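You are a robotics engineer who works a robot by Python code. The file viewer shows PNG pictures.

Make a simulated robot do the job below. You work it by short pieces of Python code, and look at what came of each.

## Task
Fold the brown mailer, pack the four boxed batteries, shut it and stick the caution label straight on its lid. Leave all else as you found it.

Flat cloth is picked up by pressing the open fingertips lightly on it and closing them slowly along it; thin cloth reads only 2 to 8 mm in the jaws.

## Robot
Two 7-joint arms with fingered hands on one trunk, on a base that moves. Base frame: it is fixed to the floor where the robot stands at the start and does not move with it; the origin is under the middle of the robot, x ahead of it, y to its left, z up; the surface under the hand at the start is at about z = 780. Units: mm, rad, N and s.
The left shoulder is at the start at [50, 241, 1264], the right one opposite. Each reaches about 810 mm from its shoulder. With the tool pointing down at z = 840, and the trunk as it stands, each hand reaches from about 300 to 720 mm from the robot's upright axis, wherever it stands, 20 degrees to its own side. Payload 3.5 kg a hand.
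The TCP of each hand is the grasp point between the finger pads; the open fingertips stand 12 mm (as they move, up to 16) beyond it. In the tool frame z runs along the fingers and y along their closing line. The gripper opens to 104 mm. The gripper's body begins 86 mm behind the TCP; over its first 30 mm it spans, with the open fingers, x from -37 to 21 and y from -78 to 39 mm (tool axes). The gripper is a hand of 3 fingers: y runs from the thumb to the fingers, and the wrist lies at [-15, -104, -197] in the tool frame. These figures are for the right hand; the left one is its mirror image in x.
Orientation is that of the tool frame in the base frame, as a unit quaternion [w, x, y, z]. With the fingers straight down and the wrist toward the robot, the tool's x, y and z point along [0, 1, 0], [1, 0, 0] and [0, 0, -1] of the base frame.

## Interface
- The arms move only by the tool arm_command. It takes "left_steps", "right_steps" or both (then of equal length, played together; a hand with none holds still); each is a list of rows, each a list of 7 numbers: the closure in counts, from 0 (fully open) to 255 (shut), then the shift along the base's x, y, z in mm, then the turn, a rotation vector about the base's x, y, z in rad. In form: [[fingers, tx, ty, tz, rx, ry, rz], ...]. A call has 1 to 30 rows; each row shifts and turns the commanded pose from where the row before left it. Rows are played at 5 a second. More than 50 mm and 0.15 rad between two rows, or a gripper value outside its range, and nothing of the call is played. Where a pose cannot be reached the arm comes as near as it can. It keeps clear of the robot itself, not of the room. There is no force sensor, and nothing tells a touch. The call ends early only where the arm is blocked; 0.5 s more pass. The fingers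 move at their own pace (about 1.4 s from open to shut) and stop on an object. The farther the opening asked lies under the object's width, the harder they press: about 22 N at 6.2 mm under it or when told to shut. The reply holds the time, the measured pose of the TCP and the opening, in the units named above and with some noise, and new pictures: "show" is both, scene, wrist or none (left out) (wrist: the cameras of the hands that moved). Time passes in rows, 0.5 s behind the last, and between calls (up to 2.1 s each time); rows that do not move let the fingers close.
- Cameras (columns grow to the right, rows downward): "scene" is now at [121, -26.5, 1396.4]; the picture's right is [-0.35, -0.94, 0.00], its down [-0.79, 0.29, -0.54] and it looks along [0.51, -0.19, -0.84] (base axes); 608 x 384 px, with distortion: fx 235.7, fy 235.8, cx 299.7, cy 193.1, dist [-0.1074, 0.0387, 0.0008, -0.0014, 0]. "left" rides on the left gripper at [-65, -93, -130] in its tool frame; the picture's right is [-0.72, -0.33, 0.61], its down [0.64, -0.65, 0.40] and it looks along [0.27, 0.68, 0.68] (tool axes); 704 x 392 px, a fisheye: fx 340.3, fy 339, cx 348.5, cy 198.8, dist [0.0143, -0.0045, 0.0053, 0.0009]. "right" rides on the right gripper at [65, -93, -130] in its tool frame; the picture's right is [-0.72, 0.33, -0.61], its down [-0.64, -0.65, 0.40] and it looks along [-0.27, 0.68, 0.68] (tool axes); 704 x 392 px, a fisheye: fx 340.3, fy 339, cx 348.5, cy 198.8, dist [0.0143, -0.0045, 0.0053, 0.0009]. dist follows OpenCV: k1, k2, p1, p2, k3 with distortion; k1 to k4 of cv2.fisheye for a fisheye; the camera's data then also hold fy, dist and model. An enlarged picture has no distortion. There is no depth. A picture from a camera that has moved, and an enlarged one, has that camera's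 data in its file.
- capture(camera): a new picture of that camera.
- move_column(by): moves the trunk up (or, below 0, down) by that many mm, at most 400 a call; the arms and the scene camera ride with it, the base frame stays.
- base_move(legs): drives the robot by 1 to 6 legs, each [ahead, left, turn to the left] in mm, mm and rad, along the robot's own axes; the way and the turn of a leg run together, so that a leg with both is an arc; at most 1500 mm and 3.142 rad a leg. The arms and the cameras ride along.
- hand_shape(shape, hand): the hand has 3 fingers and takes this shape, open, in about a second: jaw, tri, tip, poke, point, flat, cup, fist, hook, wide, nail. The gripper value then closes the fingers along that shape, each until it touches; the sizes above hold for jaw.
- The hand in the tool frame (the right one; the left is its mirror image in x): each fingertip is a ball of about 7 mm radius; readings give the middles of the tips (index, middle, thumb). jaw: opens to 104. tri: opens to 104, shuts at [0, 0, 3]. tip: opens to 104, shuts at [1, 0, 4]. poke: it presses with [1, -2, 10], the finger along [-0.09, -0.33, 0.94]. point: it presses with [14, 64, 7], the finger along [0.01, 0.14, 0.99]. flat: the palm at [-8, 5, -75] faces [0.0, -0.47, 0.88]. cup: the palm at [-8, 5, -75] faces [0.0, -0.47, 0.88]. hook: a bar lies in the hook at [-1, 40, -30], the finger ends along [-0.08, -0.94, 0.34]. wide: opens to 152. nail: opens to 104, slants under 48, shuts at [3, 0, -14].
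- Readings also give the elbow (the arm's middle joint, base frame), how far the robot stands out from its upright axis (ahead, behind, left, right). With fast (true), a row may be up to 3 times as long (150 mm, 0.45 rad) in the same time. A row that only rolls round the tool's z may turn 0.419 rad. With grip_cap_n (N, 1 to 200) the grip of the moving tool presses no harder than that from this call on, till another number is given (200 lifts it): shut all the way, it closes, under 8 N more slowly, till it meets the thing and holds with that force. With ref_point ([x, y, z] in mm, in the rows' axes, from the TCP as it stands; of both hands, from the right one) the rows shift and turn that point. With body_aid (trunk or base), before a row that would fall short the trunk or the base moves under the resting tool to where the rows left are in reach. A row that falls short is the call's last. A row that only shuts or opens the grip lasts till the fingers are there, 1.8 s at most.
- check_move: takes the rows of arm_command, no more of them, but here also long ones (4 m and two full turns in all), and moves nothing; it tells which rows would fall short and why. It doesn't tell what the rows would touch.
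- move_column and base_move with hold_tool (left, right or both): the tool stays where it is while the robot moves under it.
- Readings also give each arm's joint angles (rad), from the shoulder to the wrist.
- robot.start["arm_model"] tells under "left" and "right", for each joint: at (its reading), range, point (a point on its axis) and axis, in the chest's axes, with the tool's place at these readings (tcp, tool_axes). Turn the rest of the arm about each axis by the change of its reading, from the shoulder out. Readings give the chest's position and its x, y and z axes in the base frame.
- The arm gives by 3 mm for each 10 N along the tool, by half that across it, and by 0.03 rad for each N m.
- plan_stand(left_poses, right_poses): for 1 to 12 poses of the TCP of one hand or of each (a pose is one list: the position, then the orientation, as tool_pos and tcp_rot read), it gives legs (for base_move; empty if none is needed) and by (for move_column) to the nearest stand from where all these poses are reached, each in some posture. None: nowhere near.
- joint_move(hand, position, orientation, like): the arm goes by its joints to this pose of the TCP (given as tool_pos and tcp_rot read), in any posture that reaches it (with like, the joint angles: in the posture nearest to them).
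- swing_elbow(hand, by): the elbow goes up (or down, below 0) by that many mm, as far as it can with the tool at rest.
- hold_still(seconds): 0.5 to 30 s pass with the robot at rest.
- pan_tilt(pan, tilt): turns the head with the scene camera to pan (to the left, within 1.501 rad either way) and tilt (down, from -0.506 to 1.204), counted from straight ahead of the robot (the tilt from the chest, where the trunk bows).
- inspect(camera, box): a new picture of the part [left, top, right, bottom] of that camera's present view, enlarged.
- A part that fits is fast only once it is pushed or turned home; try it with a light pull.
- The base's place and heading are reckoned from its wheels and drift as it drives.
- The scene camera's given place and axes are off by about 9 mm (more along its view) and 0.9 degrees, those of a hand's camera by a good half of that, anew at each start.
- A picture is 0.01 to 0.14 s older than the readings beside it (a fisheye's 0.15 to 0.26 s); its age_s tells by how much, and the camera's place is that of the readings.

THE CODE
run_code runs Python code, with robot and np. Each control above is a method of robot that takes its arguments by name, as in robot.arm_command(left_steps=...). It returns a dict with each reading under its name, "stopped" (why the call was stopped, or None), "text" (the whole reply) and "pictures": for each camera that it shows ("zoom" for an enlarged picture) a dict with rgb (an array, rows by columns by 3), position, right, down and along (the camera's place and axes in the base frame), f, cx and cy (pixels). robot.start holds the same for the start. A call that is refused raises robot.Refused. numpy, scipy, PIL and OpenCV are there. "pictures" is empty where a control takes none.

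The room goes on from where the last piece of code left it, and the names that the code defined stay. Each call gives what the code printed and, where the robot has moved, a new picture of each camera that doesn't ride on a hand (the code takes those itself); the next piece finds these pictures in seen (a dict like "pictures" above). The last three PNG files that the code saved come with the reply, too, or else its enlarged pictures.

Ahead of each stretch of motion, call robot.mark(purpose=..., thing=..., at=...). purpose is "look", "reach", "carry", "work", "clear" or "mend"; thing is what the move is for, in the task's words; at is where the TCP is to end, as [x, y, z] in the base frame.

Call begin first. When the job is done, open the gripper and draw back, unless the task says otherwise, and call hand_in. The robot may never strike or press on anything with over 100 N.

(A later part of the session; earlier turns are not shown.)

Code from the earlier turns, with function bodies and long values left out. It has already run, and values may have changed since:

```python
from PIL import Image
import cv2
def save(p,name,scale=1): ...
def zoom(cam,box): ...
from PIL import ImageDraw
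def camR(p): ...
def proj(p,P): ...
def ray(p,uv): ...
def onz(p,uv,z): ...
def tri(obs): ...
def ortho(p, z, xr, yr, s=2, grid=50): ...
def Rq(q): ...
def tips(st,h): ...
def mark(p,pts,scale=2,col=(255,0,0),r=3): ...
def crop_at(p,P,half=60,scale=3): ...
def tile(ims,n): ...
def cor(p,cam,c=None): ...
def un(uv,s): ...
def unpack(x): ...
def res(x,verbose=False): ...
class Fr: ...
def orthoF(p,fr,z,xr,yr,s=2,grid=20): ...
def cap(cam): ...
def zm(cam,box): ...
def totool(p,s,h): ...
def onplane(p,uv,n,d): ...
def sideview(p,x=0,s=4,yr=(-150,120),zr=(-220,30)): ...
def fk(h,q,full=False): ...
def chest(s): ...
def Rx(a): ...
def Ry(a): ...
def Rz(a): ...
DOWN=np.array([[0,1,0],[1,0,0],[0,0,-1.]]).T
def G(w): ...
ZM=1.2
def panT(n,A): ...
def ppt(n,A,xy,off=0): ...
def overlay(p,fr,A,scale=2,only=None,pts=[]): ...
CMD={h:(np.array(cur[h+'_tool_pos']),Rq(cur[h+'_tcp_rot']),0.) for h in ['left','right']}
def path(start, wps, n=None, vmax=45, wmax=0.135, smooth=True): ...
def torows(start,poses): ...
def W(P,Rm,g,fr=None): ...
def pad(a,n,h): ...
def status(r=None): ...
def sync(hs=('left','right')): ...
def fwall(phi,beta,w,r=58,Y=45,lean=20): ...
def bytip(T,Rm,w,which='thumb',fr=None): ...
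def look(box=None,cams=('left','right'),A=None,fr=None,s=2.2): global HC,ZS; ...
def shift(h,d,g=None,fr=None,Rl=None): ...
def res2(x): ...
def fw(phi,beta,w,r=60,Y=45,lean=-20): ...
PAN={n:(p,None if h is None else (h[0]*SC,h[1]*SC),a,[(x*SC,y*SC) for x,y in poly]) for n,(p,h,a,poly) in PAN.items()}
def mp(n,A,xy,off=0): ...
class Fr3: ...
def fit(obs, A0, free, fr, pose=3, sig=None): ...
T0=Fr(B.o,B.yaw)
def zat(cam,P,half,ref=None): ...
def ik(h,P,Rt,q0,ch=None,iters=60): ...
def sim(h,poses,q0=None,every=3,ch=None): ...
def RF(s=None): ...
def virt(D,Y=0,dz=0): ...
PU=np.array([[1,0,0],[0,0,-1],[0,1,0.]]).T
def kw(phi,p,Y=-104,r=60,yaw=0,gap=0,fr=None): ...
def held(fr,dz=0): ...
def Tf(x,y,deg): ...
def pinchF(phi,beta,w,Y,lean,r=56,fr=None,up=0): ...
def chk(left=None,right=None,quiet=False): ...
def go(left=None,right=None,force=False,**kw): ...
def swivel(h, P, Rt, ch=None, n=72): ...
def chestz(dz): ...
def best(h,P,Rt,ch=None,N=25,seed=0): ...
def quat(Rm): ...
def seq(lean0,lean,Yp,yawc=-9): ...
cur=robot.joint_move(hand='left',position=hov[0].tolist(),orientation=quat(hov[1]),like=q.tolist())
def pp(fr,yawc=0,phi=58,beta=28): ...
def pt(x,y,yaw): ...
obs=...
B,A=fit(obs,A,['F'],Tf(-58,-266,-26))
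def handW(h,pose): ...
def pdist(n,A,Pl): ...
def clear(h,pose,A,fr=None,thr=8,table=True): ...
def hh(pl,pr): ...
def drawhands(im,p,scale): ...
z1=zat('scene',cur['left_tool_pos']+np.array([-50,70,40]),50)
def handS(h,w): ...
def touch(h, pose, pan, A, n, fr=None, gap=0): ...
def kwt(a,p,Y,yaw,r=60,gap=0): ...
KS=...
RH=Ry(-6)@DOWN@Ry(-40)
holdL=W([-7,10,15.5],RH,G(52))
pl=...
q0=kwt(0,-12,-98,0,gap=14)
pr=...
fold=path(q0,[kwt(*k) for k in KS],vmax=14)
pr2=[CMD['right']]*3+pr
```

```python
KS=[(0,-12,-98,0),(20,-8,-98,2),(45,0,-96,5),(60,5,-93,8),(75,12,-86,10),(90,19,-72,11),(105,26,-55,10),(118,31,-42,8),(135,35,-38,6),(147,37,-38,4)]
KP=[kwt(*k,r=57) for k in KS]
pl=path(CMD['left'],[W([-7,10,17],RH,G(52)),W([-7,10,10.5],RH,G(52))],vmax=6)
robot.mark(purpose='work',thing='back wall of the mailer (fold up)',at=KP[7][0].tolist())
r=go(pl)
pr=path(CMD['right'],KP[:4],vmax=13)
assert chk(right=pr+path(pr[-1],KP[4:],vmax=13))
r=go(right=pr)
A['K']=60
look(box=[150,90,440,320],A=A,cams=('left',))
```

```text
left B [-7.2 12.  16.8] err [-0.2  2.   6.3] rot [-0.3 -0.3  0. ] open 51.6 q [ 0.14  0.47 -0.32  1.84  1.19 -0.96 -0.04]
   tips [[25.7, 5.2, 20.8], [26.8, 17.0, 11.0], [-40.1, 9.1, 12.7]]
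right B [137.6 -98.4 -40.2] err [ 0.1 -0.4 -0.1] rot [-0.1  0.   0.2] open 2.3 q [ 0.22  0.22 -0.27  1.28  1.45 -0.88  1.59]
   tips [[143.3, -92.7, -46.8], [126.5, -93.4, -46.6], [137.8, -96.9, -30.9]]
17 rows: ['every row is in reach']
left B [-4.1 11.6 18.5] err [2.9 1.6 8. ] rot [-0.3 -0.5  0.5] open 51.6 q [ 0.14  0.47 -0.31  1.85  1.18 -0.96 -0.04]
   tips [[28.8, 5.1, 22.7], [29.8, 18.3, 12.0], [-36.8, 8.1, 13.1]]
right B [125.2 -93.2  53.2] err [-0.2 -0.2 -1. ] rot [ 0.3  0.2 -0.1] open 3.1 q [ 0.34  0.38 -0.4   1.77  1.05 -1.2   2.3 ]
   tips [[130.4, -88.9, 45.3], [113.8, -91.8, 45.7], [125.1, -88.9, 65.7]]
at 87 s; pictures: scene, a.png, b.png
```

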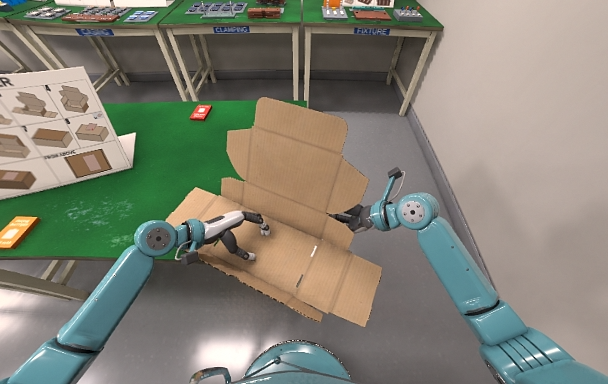

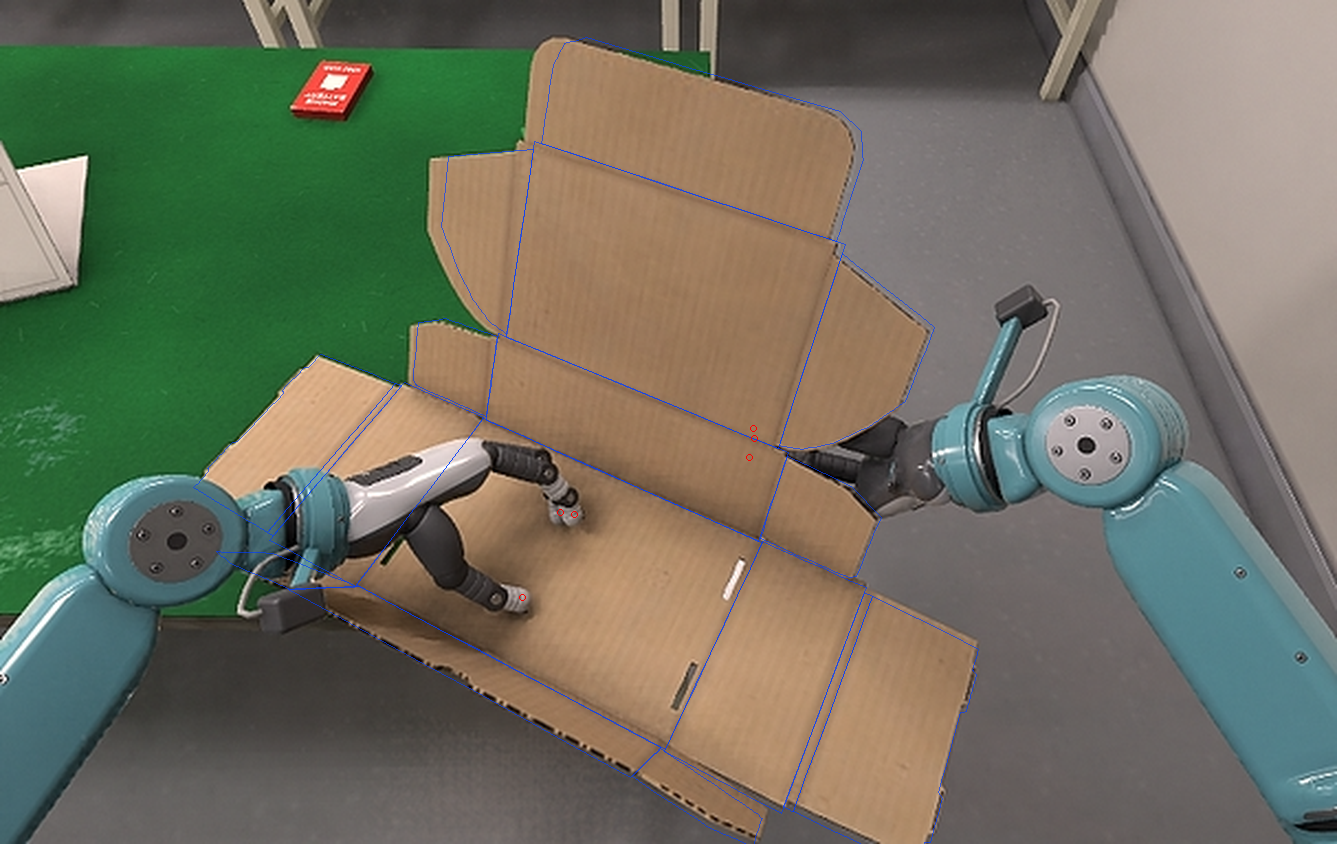

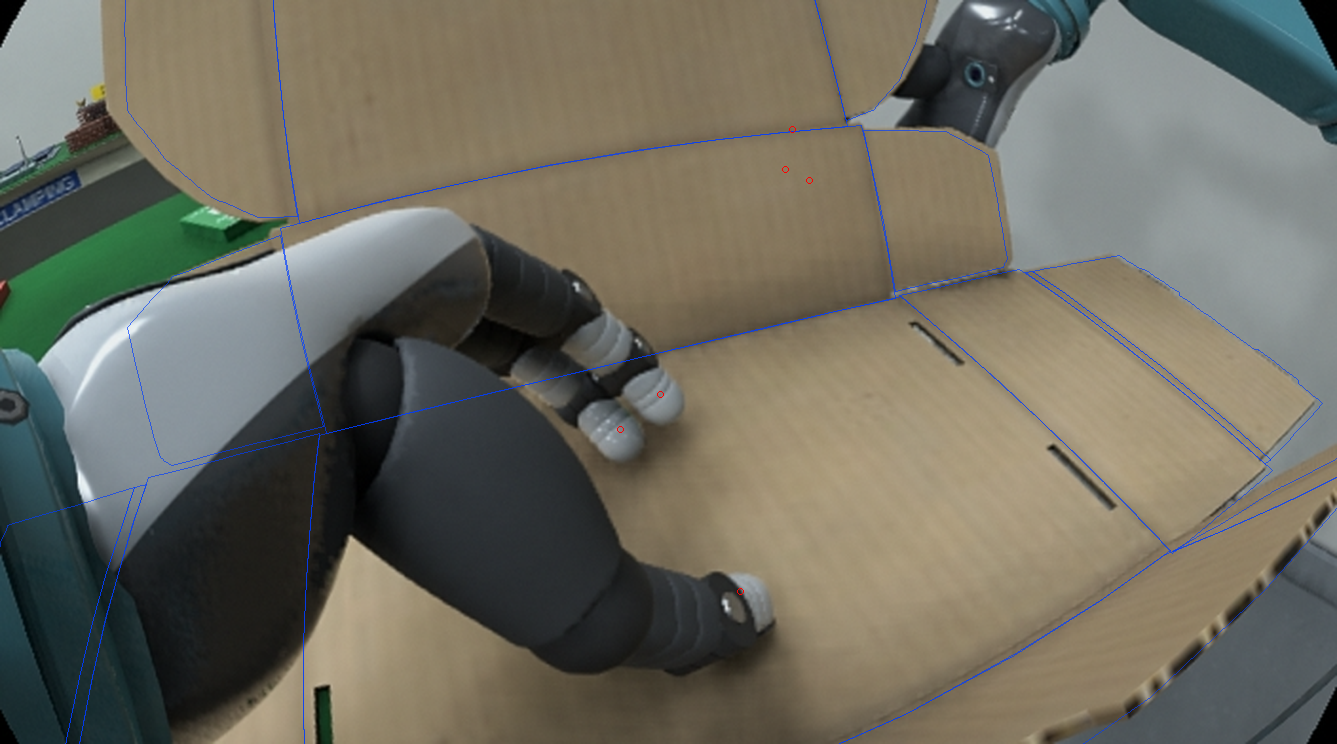

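```python
pr=path(CMD['right'],KP[4:8],vmax=13)
r=go(right=pr)
A['K']=118
look(box=[120,90,440,340],A=A,cams=('left','right'))
```

```text
left B [-4.1 11.9 18.8] err [2.9 1.9 8.3] rot [-0.4 -0.1  0.3] open 50.6 q [ 0.14  0.47 -0.31  1.85  1.18 -0.96 -0.03]
   tips [[28.8, 5.3, 22.8], [26.8, 18.2, 11.7], [-35.3, 10.9, 12.3]]
right B [ 75.1 -45.6  67.7] err [ 4.5 -3.6  2.4] rot [ 0.4 -0.6  0.3] open 2.5 q [ 0.6   0.21 -0.72  1.86  0.65 -1.67  2.78]
   tips [[80.9, -45.0, 59.1], [63.9, -47.2, 60.4], [74.5, -38.1, 74.9]]
at 89 s; pictures: scene, a.png, b.png, c.png
```

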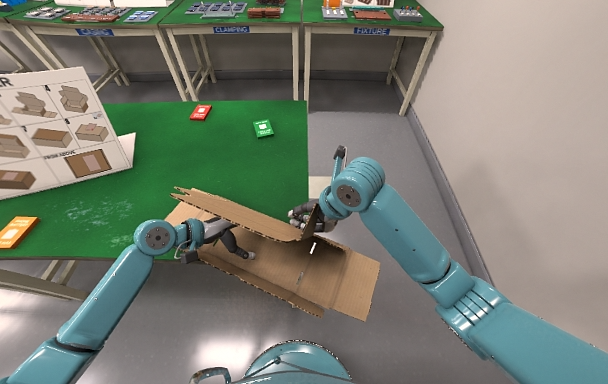

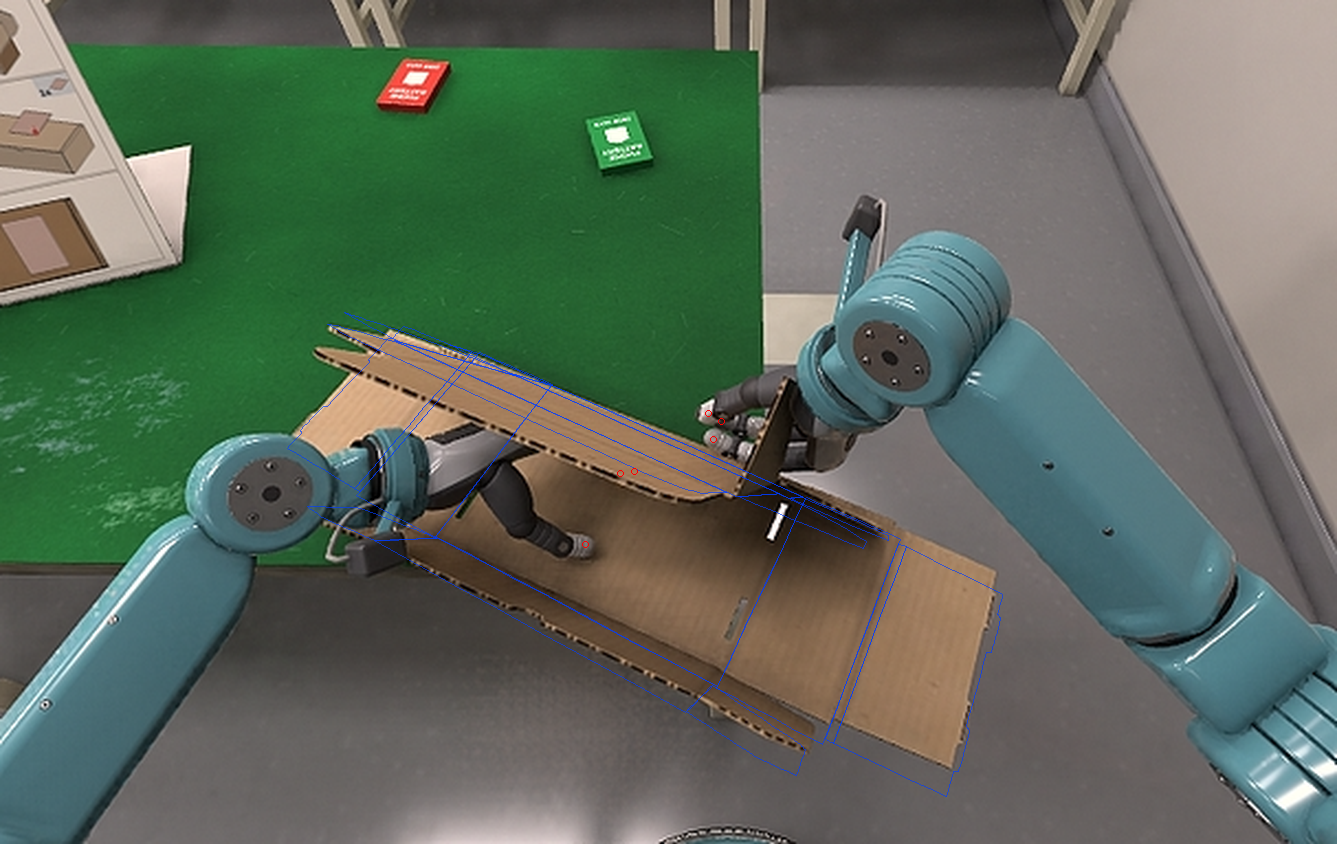

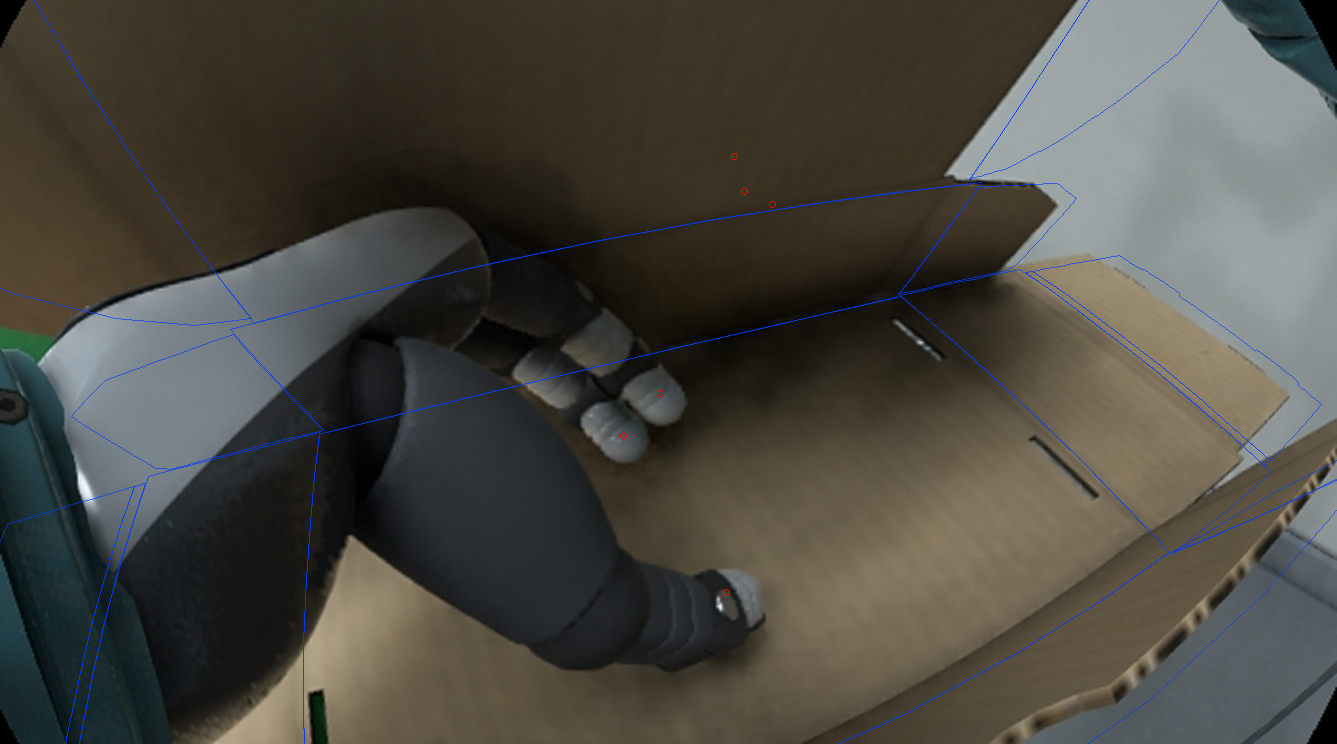

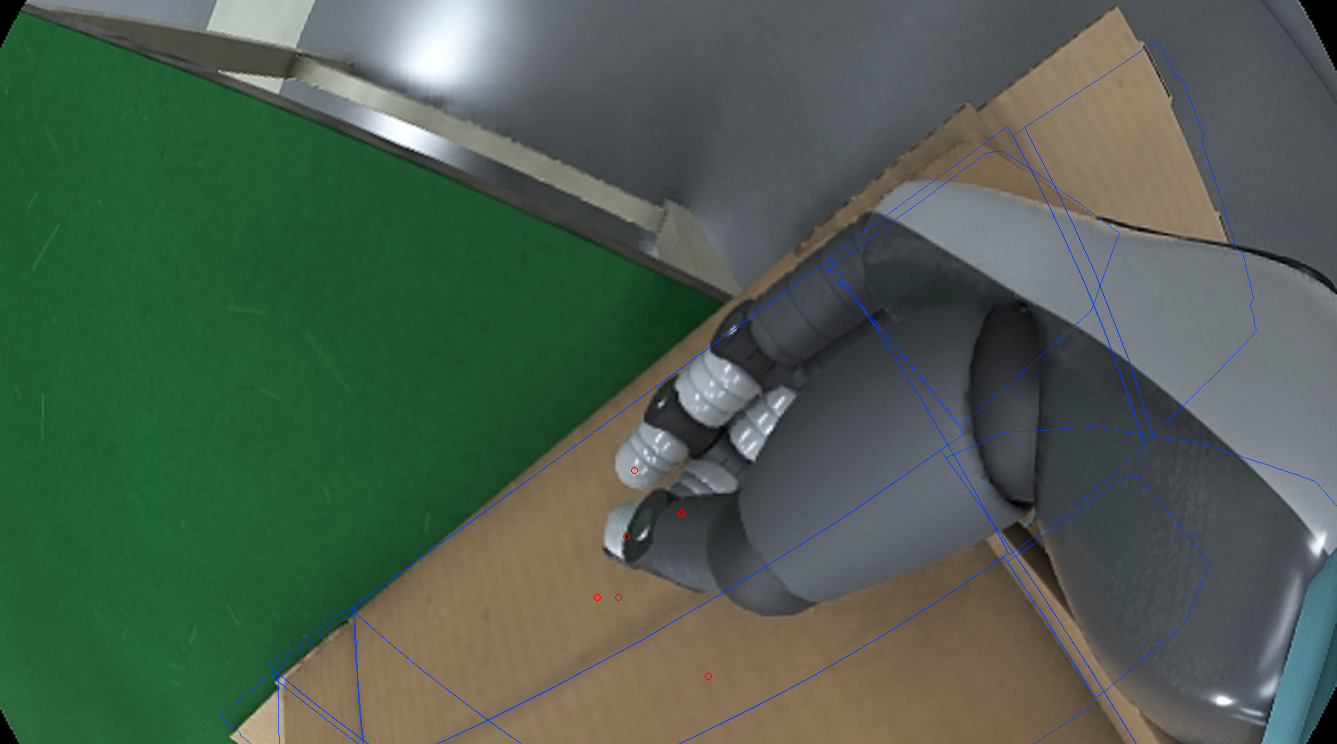

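```python
z1=zat('scene',B.w([30,-120,150]),40); save(drawhands(overlay(z1,B,A,2,only=[]),z1,2),'a.png')
obs=[(ZS,2.2,'iR',(71.5,-283),(996,572)),(ZS,2.2,'iR',(-71.5,-283),(952,768)),(ZS,2.2,'iL',(71.5,283),(388,329)),(ZS,2.2,'base',(41,-115.5),(777,521)),(ZS,2.2,'base',(-41,-115.5),(736,618)),(HC['left'],1.9,'base',(41,-115.5),(918,338)),(HC['left'],1.9,'base',(-41,-115.5),(1064,467)),
(HC['left'],1.9,'K',(155.5,-119),(953,177)),(ZS,2.2,'lid',(305,-111.5),(737,495)),(ZS,2.2,'dL',(274.5,179),(329,326)),(ZS,2.2,'dR',(274.5,-179),(790,380)),(HC['right'],1.9,'iR',(71.5,-283),(1116,7)),(ZS,2.2,'eFR',(-137,-192),(807,748))]
B2,A=fit(obs,dict(A,dR=-80),['K','lid','dR','F'],B,pose=6)
save(overlay(ZS,B2,A,2.2),'b.png')
def now(h): return (np.array(cur[h+'_tool_pos']),Rq(cur[h+'_tcp_rot']),CMD[h][2])
print(clear('right',now('right'),A,B2),clear('left',now('left'),A,B2))
```

```text
res [1.3 0.2 0.4 0.7 1.2 1.3 1.  0.5 1.2 1.3 0.1 2.  1.9]
pose in T [ -56.2 -263.6    1.2] yaw -23.3 pitch,roll [0.6 0.7] {'F': 67.7, 'eFR': -5.6, 'eFL': -5.5, 'K': 119.0, 'dR': -89.4, 'lid': 2.6}
['K-:mid2 -1', 'eKR-:mid2 5', 'dR-:thb3 -7'] ['base+:thb0 1', 'K+:mid2 8', 'lid+:idxE 3', 'TABLE:mid0 5']
at 89 s; pictures: a.png, b.png
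```

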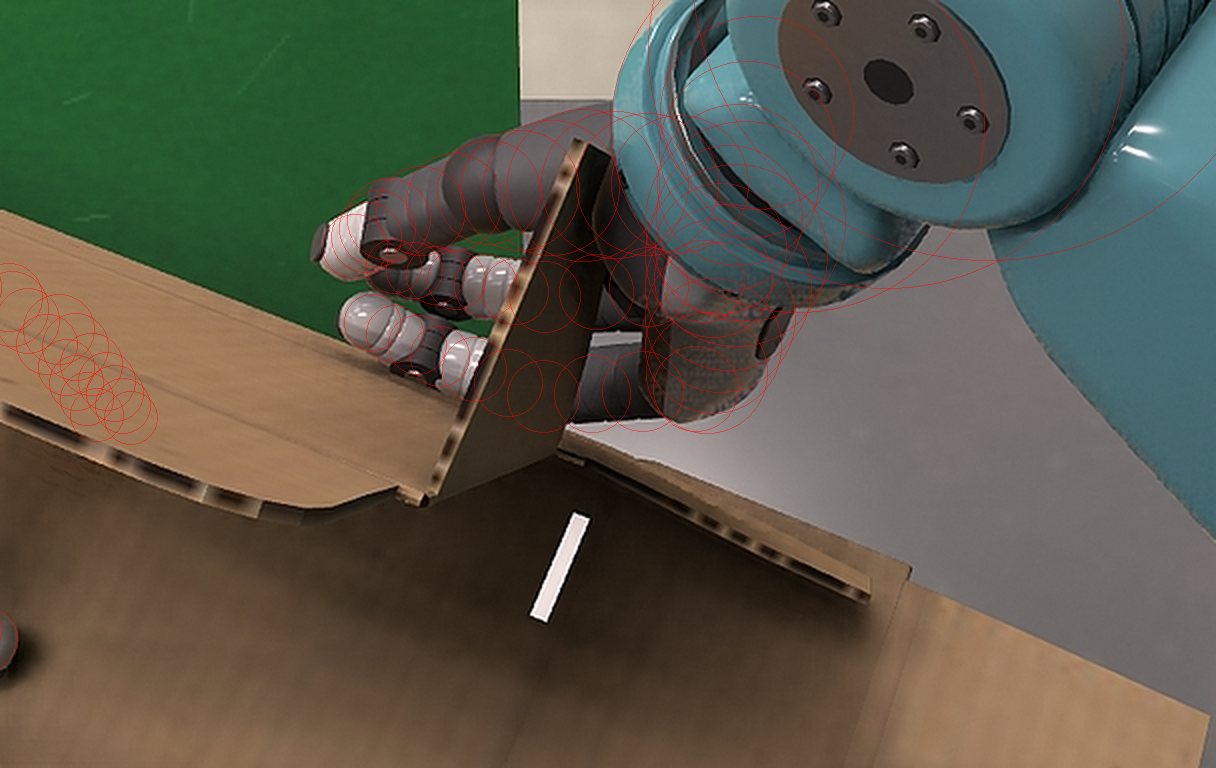

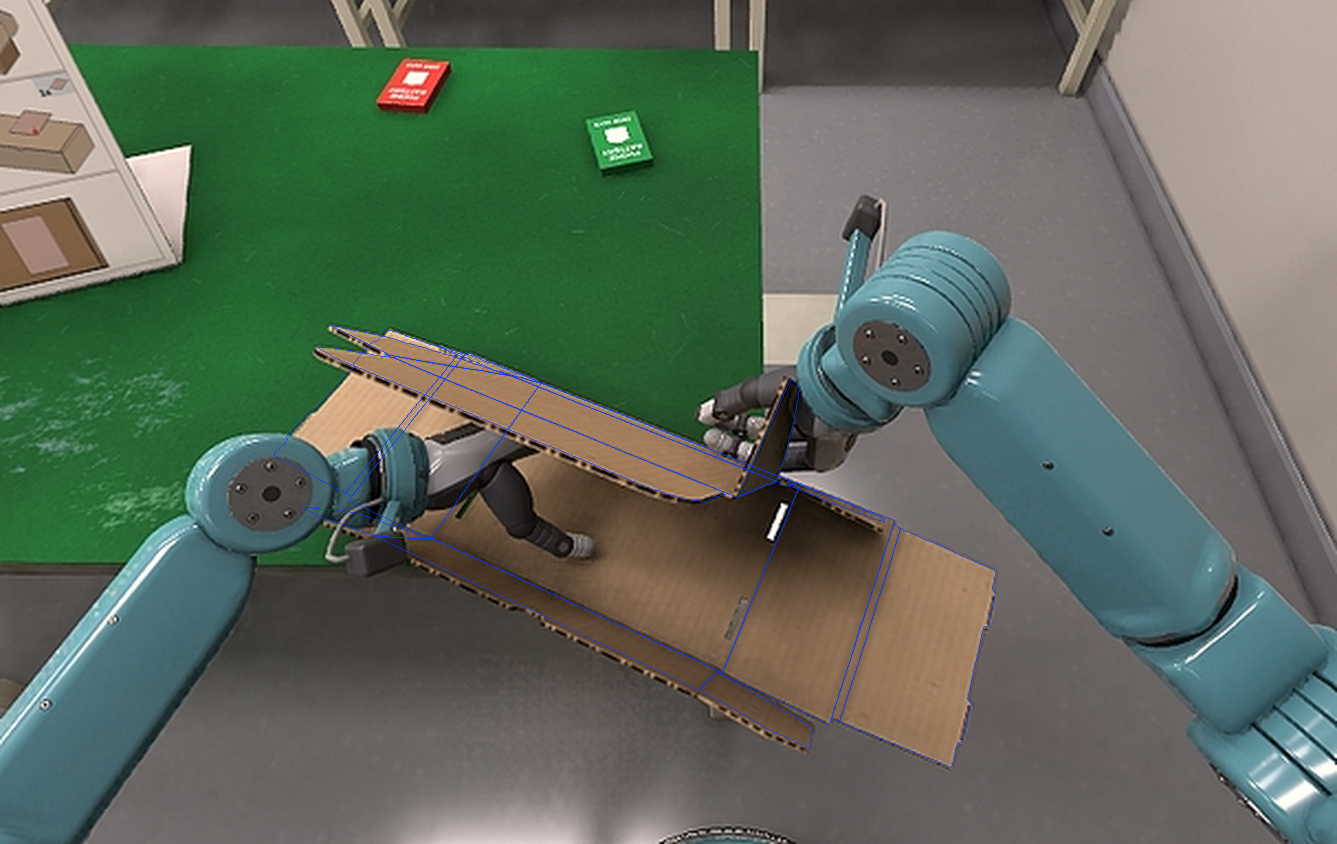

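```python
B=Fr3(B2.o*[1,1,0]+[0,0,780],B2.yaw); status()
A.update(lid=0,dR=-70)
KS2=[(124,31,-58,8),(135,33,-58,7),(146,35,-58,5)]
KP2=[kwt(*k,r=55) for k in KS2]
for k,q in zip(KS2,KP2): print(k,B.l(q[0]).round(),clear('right',q,dict(A,K=k[0])))
pr=path(CMD['right'],KP2[:1],vmax=7)
Pl=B.l(CMD['left'][0]);Rl=B.R.T@CMD['left'][1];print(Pl)
pl=path(CMD['left'],[W([-14,22,27],Rl,G(40)),W([-22,70,30],Rl,G(30)),W([-18,190,30],RH,G(40)),W([-5,243,24],RH,G(60))],vmax=42)
pl+=path(pl[-1],[W([-5,245,12],RH,G(60))],n=2)
for q in pl: print(B.l(q[0]).round(),clear('left',q,dict(A,K=124)))
print(clear('left',pl[-1],dict(A,K=148),thr=25))
chk([CMD['left']]*len(pr)+pl,pr+[pr[-1]]*len(pl)+path(pr[-1],KP2[1:],vmax=8))
```

```text
left B [-7.   7.8 18.8] err [3.  1.8 8.3] rot [-0.4 -0.1  0.3] open 50.6 q [ 0.14  0.47 -0.31  1.85  1.18 -0.96 -0.03]
   tips [[25.5, -0.5, 22.8], [24.2, 12.5, 11.7], [-38.2, 8.3, 12.3]]
right B [ 69.2 -53.7  67.7] err [ 4.3 -3.8  2.4] rot [ 0.4 -0.6  0.3] open 2.5 q [ 0.6   0.21 -0.72  1.86  0.65 -1.67  2.78]
   tips [[75.0, -53.4, 59.1], [57.9, -54.7, 60.4], [69.0, -46.2, 74.9]]
(124, 31, -58, 8) [ 67. -58.  62.] ['K-:mid2 -0', 'eKR-:mid2 6', 'dR+:palmB0 -6']
(135, 33, -58, 7) [ 57. -58.  57.] ['K-:mid2 -0', 'eKR-:mid2 5', 'dR+:palmB0 6']
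(146, 35, -58, 5) [ 49. -58.  50.] ['K-:mid2 0', 'eKR-:mid2 5']
[-10.013    6.0096  10.5   ]
[-17.  35.  29.] ['K+:mid2 5', 'lid+:idxE -4', 'dL+:palmB0 2']
[-23.  78.  30.] ['lid+:idxE 1', 'dL+:idxE -0']
[-24. 120.  30.] ['dL+:idxE 1']
[-21. 162.  30.] []
[-16. 203.  29.] []
[ -5. 243.  24.] ['iL+:thb0 8']
[ -5. 244.  18.] ['iL+:thb0 2', 'TABLE:thb0 4']
[ -5. 245.  12.] ['iL+:thb0 -4', 'TABLE:thb0 -2']
['iL+:thb0 -4', 'TABLE:thb0 -2']
13 rows: ['every row is in reach']
at 89 s; pictures: scene
```

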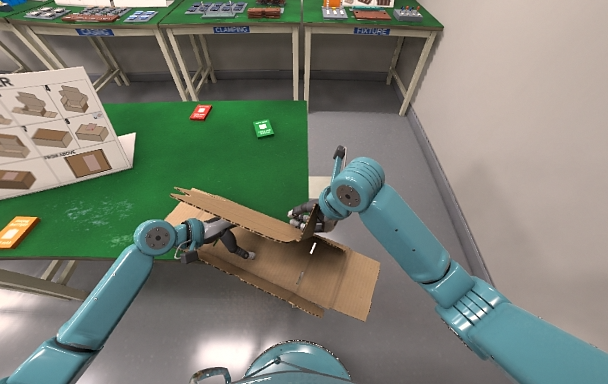

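```python
pr=path(CMD['right'],[kwt(122,31,-64,8,r=55)],vmax=6)
pl=path(CMD['left'],[W([-20,16,26],Rl,G(40)),W([-30,70,29],Rl,G(30)),W([-26,190,29],RH,G(40)),W([-5,243,24],RH,G(60))],vmax=42)
pl+=path(pl[-1],[W([-5,245,12],RH,G(60))],n=2)
robot.mark(purpose='work',thing='left wing of the mailer (hold it down)',at=pl[-1][0].tolist())
r=go([CMD['left']]*len(pr)+pl,pr)
A['K']=122
look(box=[120,90,440,340],A=A,cams=('left','right'))
```

```text
left B [ -4.5 246.2  16.5] err [0.5 1.2 4.5] rot [ 0.1  0.  -0.2] open 58.4 q [ 0.5   0.64 -0.12  1.09  1.63 -1.26 -0.6 ]
   tips [[32.1, 238.3, 21.1], [33.6, 252.0, 10.6], [-42.0, 241.3, 12.5]]
right B [ 67.  -64.6  62.4] err [-1.2 -0.6 -0. ] rot [-0.   0.2  0. ] open 2.5 q [ 0.59  0.24 -0.7   1.86  0.7  -1.67  2.72]
   tips [[72.6, -64.1, 53.7], [56.4, -67.0, 53.8], [65.7, -57.1, 69.2]]
at 92 s; pictures: scene, a.png, b.png, c.png
```

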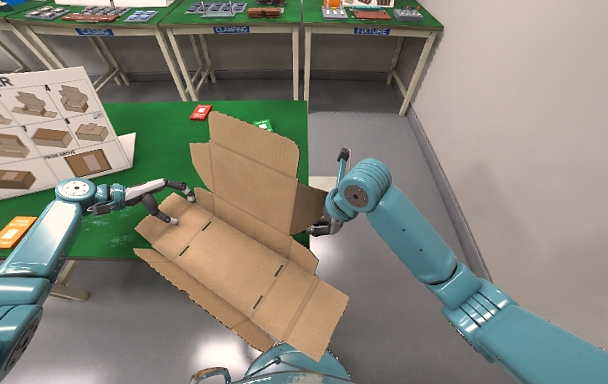

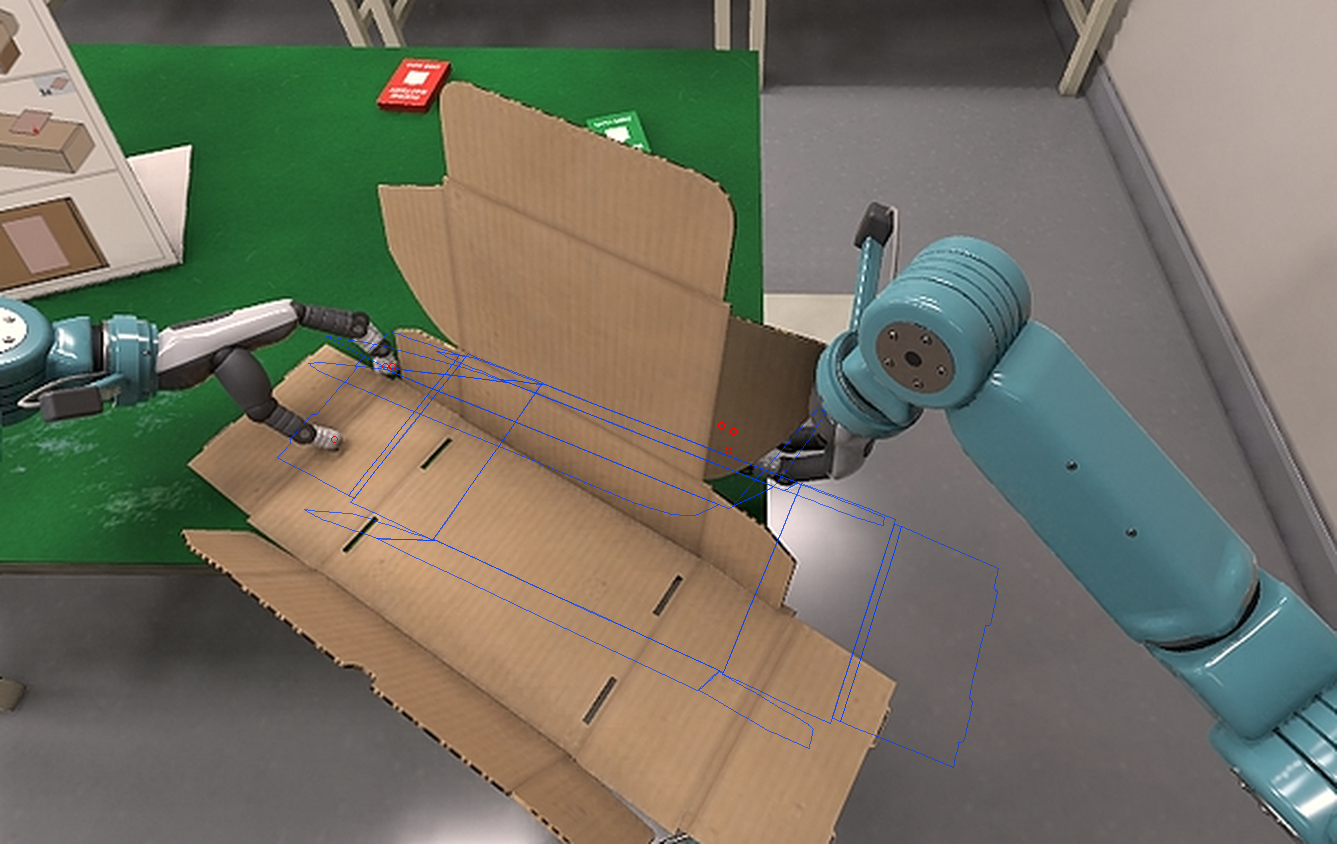

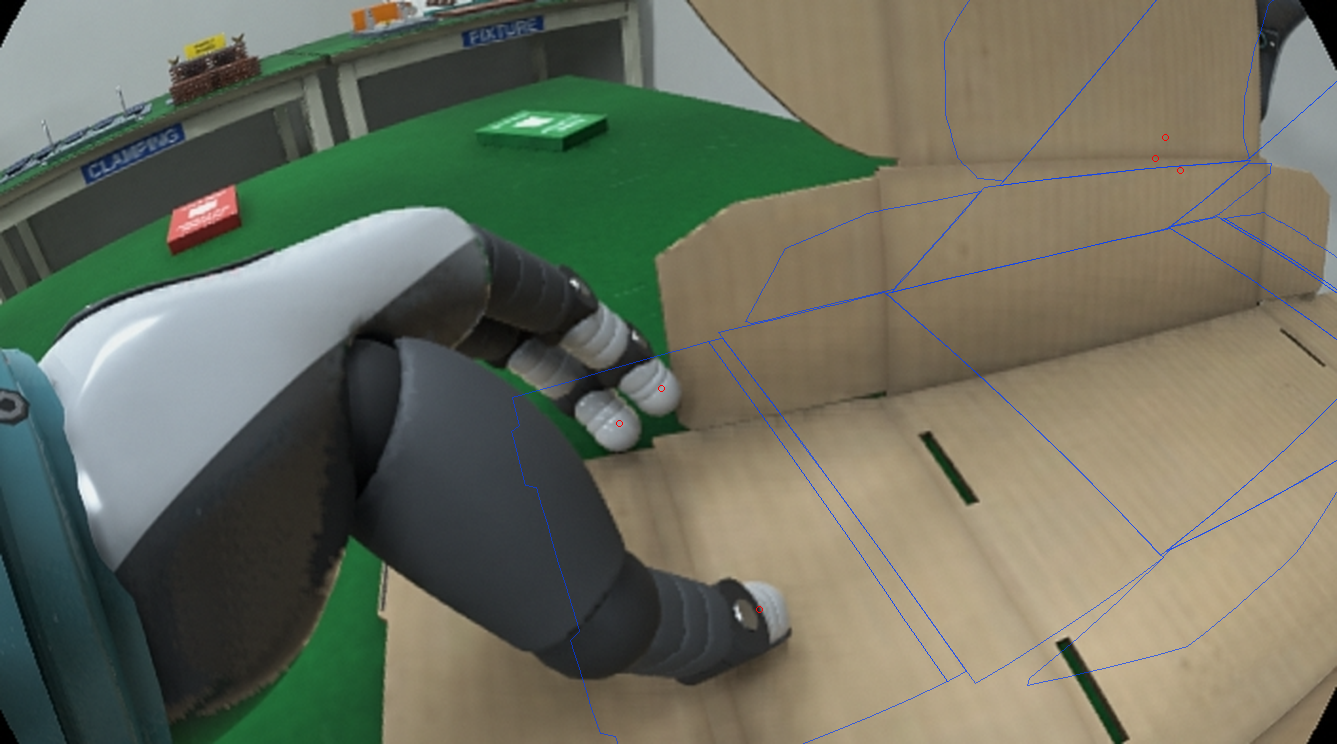

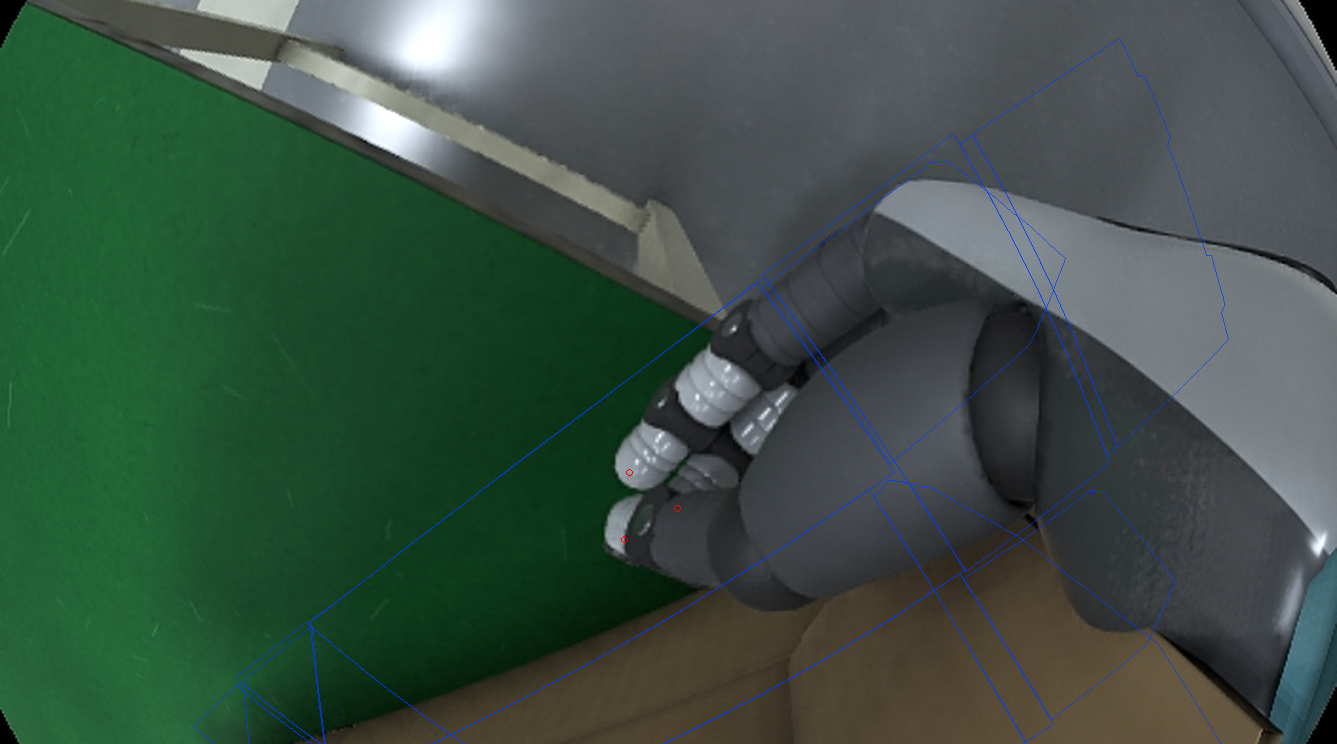

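```python
obs=[(ZS,2.2,'iR',(71.5,-283),(896,683)),(ZS,2.2,'iL',(71.5,283),(327,344)),(ZS,2.2,'iL',(-71.5,283),(188,464)),(ZS,2.2,'base',(41,-115.5),(667,595)),(ZS,2.2,'base',(-41,-115.5),(599,700)),(ZS,2.2,'base',(41,115.5),(436,454)),(ZS,2.2,'base',(-41,115.5),(360,534)),
(HC['left'],1.9,'base',(41,115.5),(949,468)),(HC['left'],1.9,'base',(41,-115.5),(1302,347)),(HC['left'],1.9,'K',(155.5,119),(878,169)),(HC['left'],1.9,'K',(155.5,-119),(1268,163)),(ZS,2.2,'lid',(305,-111.5),(729,302)),(ZS,2.2,'lid',(305,111.5),(443,176)),(ZS,2.2,'dL',(274.5,179),(379,186)),(ZS,2.2,'eFL',(-137,192),(182,537)),(HC['right'],1.9,'dR',(274.5,-179),(1268,735)),(ZS,2.2,'F',(-155,-119),(515,795))]
B,A=fit(obs,dict(A,K=70,dR=-45),['K','lid','dR','F','dL'],Tf(-110,-190,-35),pose=6)
save(overlay(ZS,B,A,2.2),'a.png');save(overlay(HC['right'],B,A,1.9),'b.png')
print(clear('right',now('right'),A,B),clear('left',now('left'),A,B));status()
def com(A):
    m=0;c=np.zeros(3)
    for n,(p,h,a,poly) in PAN.items():
        M=cv2.moments(np.array(poly,np.float32));c+=M['m00']*ppt(n,A,(M['m10']/M['m00'],M['m01']/M['m00']));m+=M['m00']
    return c/m,m
print(com(A),T0.l(B.w(com(A)[0])))
print('edge in blank',B.l(T0.w([-102,-375,0])),B.l(T0.w([-101,-200,0])),B.l(T0.w([-100,0,0])))
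```

```text
res [0.5 1.6 2.3 0.6 0.6 0.8 0.4 1.2 1.5 1.1 2.3 4.5 2.4 0.4 3.6 2.4 4.4]
pose in T [-100.  -184.1    2.6] yaw -30.8 pitch,roll [-0.2 -0.9] {'F': 64.9, 'eFR': -5.6, 'eFL': -5.5, 'K': 73.4, 'dR': -31.9, 'lid': -2.0, 'dL': 1.1}
['dR+:wrist0 -7'] ['eKL+:idx0 -2', 'oL+:thb0 1', 'tL+:mid0 2', 'iL+:mid0 2', 'TABLE:thb0 3']
left B [ 41.5 197.4  16.9] err [0.4 1.2 4.5] rot [ 0.1  0.  -0.2] open 58.4 q [ 0.5   0.64 -0.12  1.09  1.63 -1.26 -0.6 ]
   tips [[78.9, 194.3, 21.3], [78.5, 208.2, 11.0], [5.0, 187.7, 12.8]]
right B [ 153.4 -102.    57.6] err [-1.1 -0.7 -0. ] rot [-0.1  0.2  0. ] open 2.5 q [ 0.59  0.24 -0.7   1.86  0.7  -1.67  2.72]
   tips [[158.9, -100.6, 48.9], [143.2, -105.6, 48.9], [151.2, -94.8, 64.5]]
(array([39.7459,  0.1507, 62.2782]), 204198.1454281651) [ -65.4667 -203.3473   65.0513]
edge in blank [  96.067  -164.9146   -5.6363] [  7.2788 -14.1329  -2.8936] [-94.3162 158.1159   0.2401]
at 92 s; pictures: a.png, b.png
```

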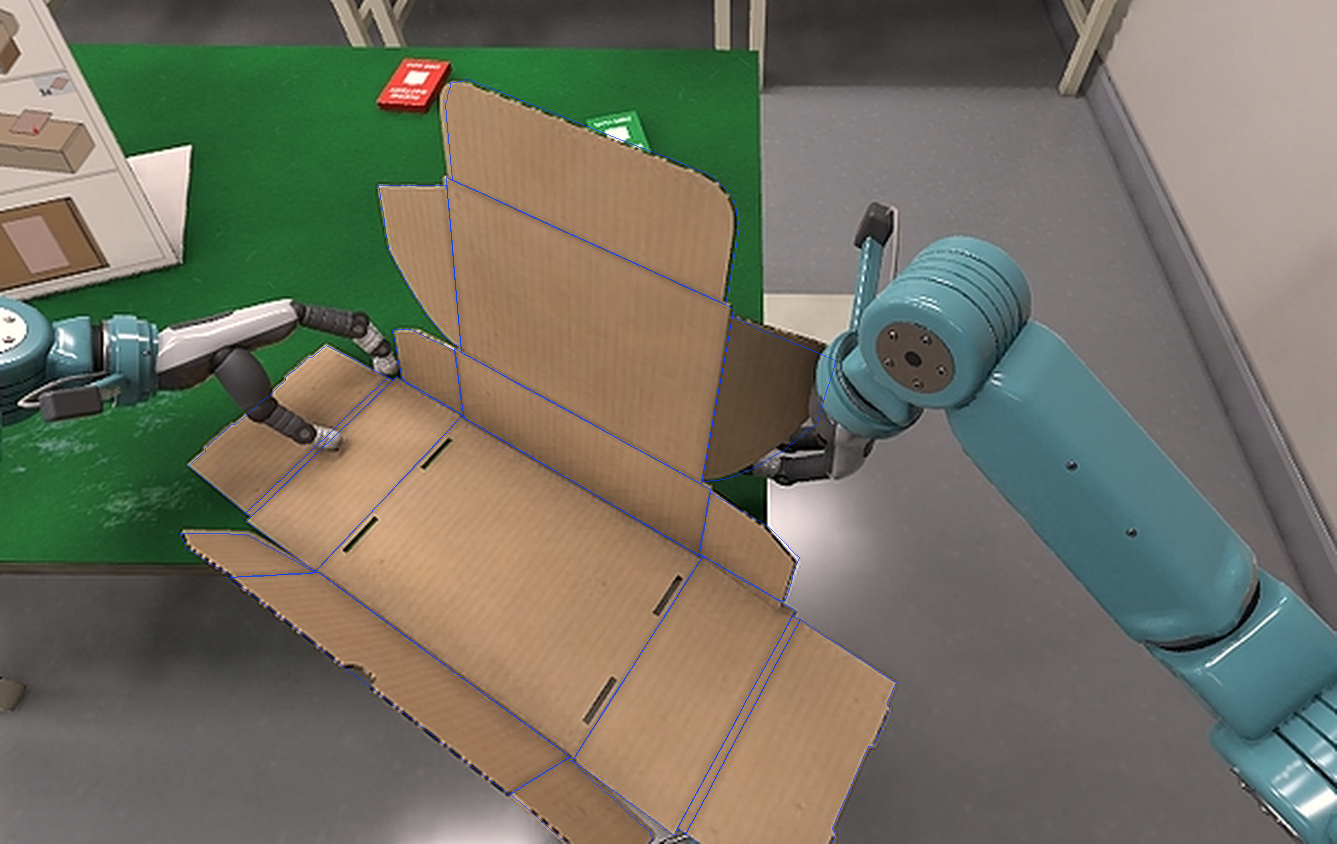

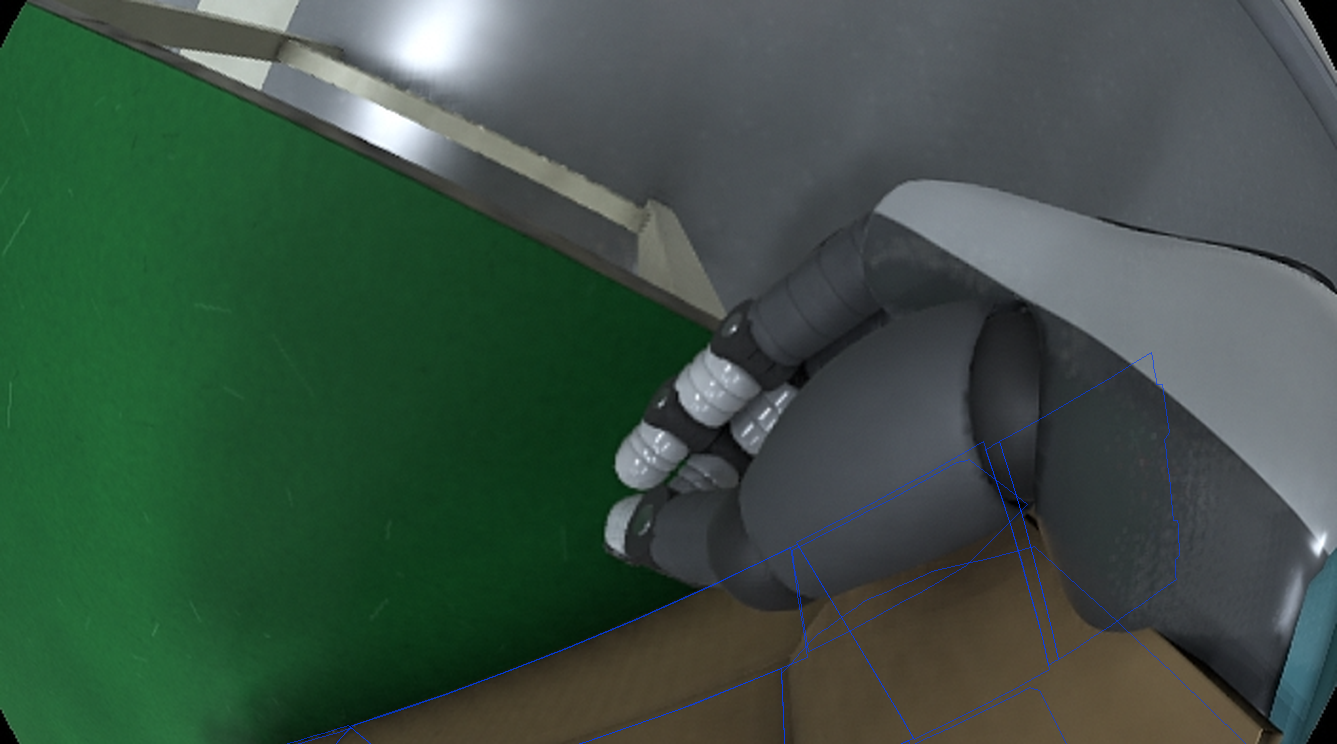

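```python
Bh=Fr3([B.o[0],B.o[1],780],B.yaw)
print(B.l(CMD['right'][0]),Bh.l(B.w(mp('iR',A,(45,-270)))))
def about(pose,pt_,Rw,d=(0,0,0),g=None): return (pt_+Rw@(pose[0]-pt_)+np.array(d,float),Rw@pose[1],pose[2] if g is None else g)
Rr0=Bh.R.T@CMD['right'][1]
wr=[W([168,-150,50],Rz(5)@Rx(-18)@PU,250,Bh),W([172,-255,42],Rx(-6)@PU,G(20),Bh),W([135,-328,18],PU,G(40),Bh),W([45,-322,3],PU,G(44),Bh),W([42,-296,3],PU,G(44),Bh)]
pr=path(CMD['right'],wr,vmax=30)
for q in pr: print(Bh.l(q[0]).round(),clear('right',q,dict(A,K=56),Bh))
robot.mark(purpose='mend',thing='right wing of the mailer (swing the blank back onto the table)',at=pr[-1][0].tolist())
r=go(right=pr)
A['K']=56
look(box=[120,90,440,370],A=A,cams=('left','right'))
```

```text
[ 154.5354 -101.2506   57.5889] [  44.7097 -268.3262    8.3103]
[ 161. -121.   56.] ['dR+:thb1 -11']
[ 167. -144.   51.] ['dR+:thb1 -7']
[ 171. -170.   48.] []
[ 175. -199.   46.] []
[ 176. -230.   45.] []
[ 172. -257.   42.] []
[ 162. -283.   35.] []
[ 149. -310.   25.] []
[ 133. -329.   17.] []
[ 107. -337.   11.] []
[  73. -335.    6.] []
[  46. -323.    3.] []
[  42. -296.    3.] []
left B [ 43.1 195.2  18.4] err [ 1.9 -1.   6.1] rot [-0.5  0.5  0.1] open 59.6 q [ 0.5   0.64 -0.12  1.1   1.63 -1.26 -0.58]
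   tips [[80.4, 192.4, 22.6], [79.9, 206.2, 12.2], [6.4, 186.9, 13.6]]
right B [  41.5 -297.1   -4.7] err [-0.5 -1.1 -0.1] rot [ 0.2 -0.3  0.2] open 42.9 q [-0.64  0.57 -0.24  2.2   1.01 -0.59  2.11]
   tips [[47.2, -292.3, -33.3], [30.2, -292.5, -34.1], [41.6, -295.4, 25.6]]
at 95 s; pictures: scene, a.png, b.png, c.png
```

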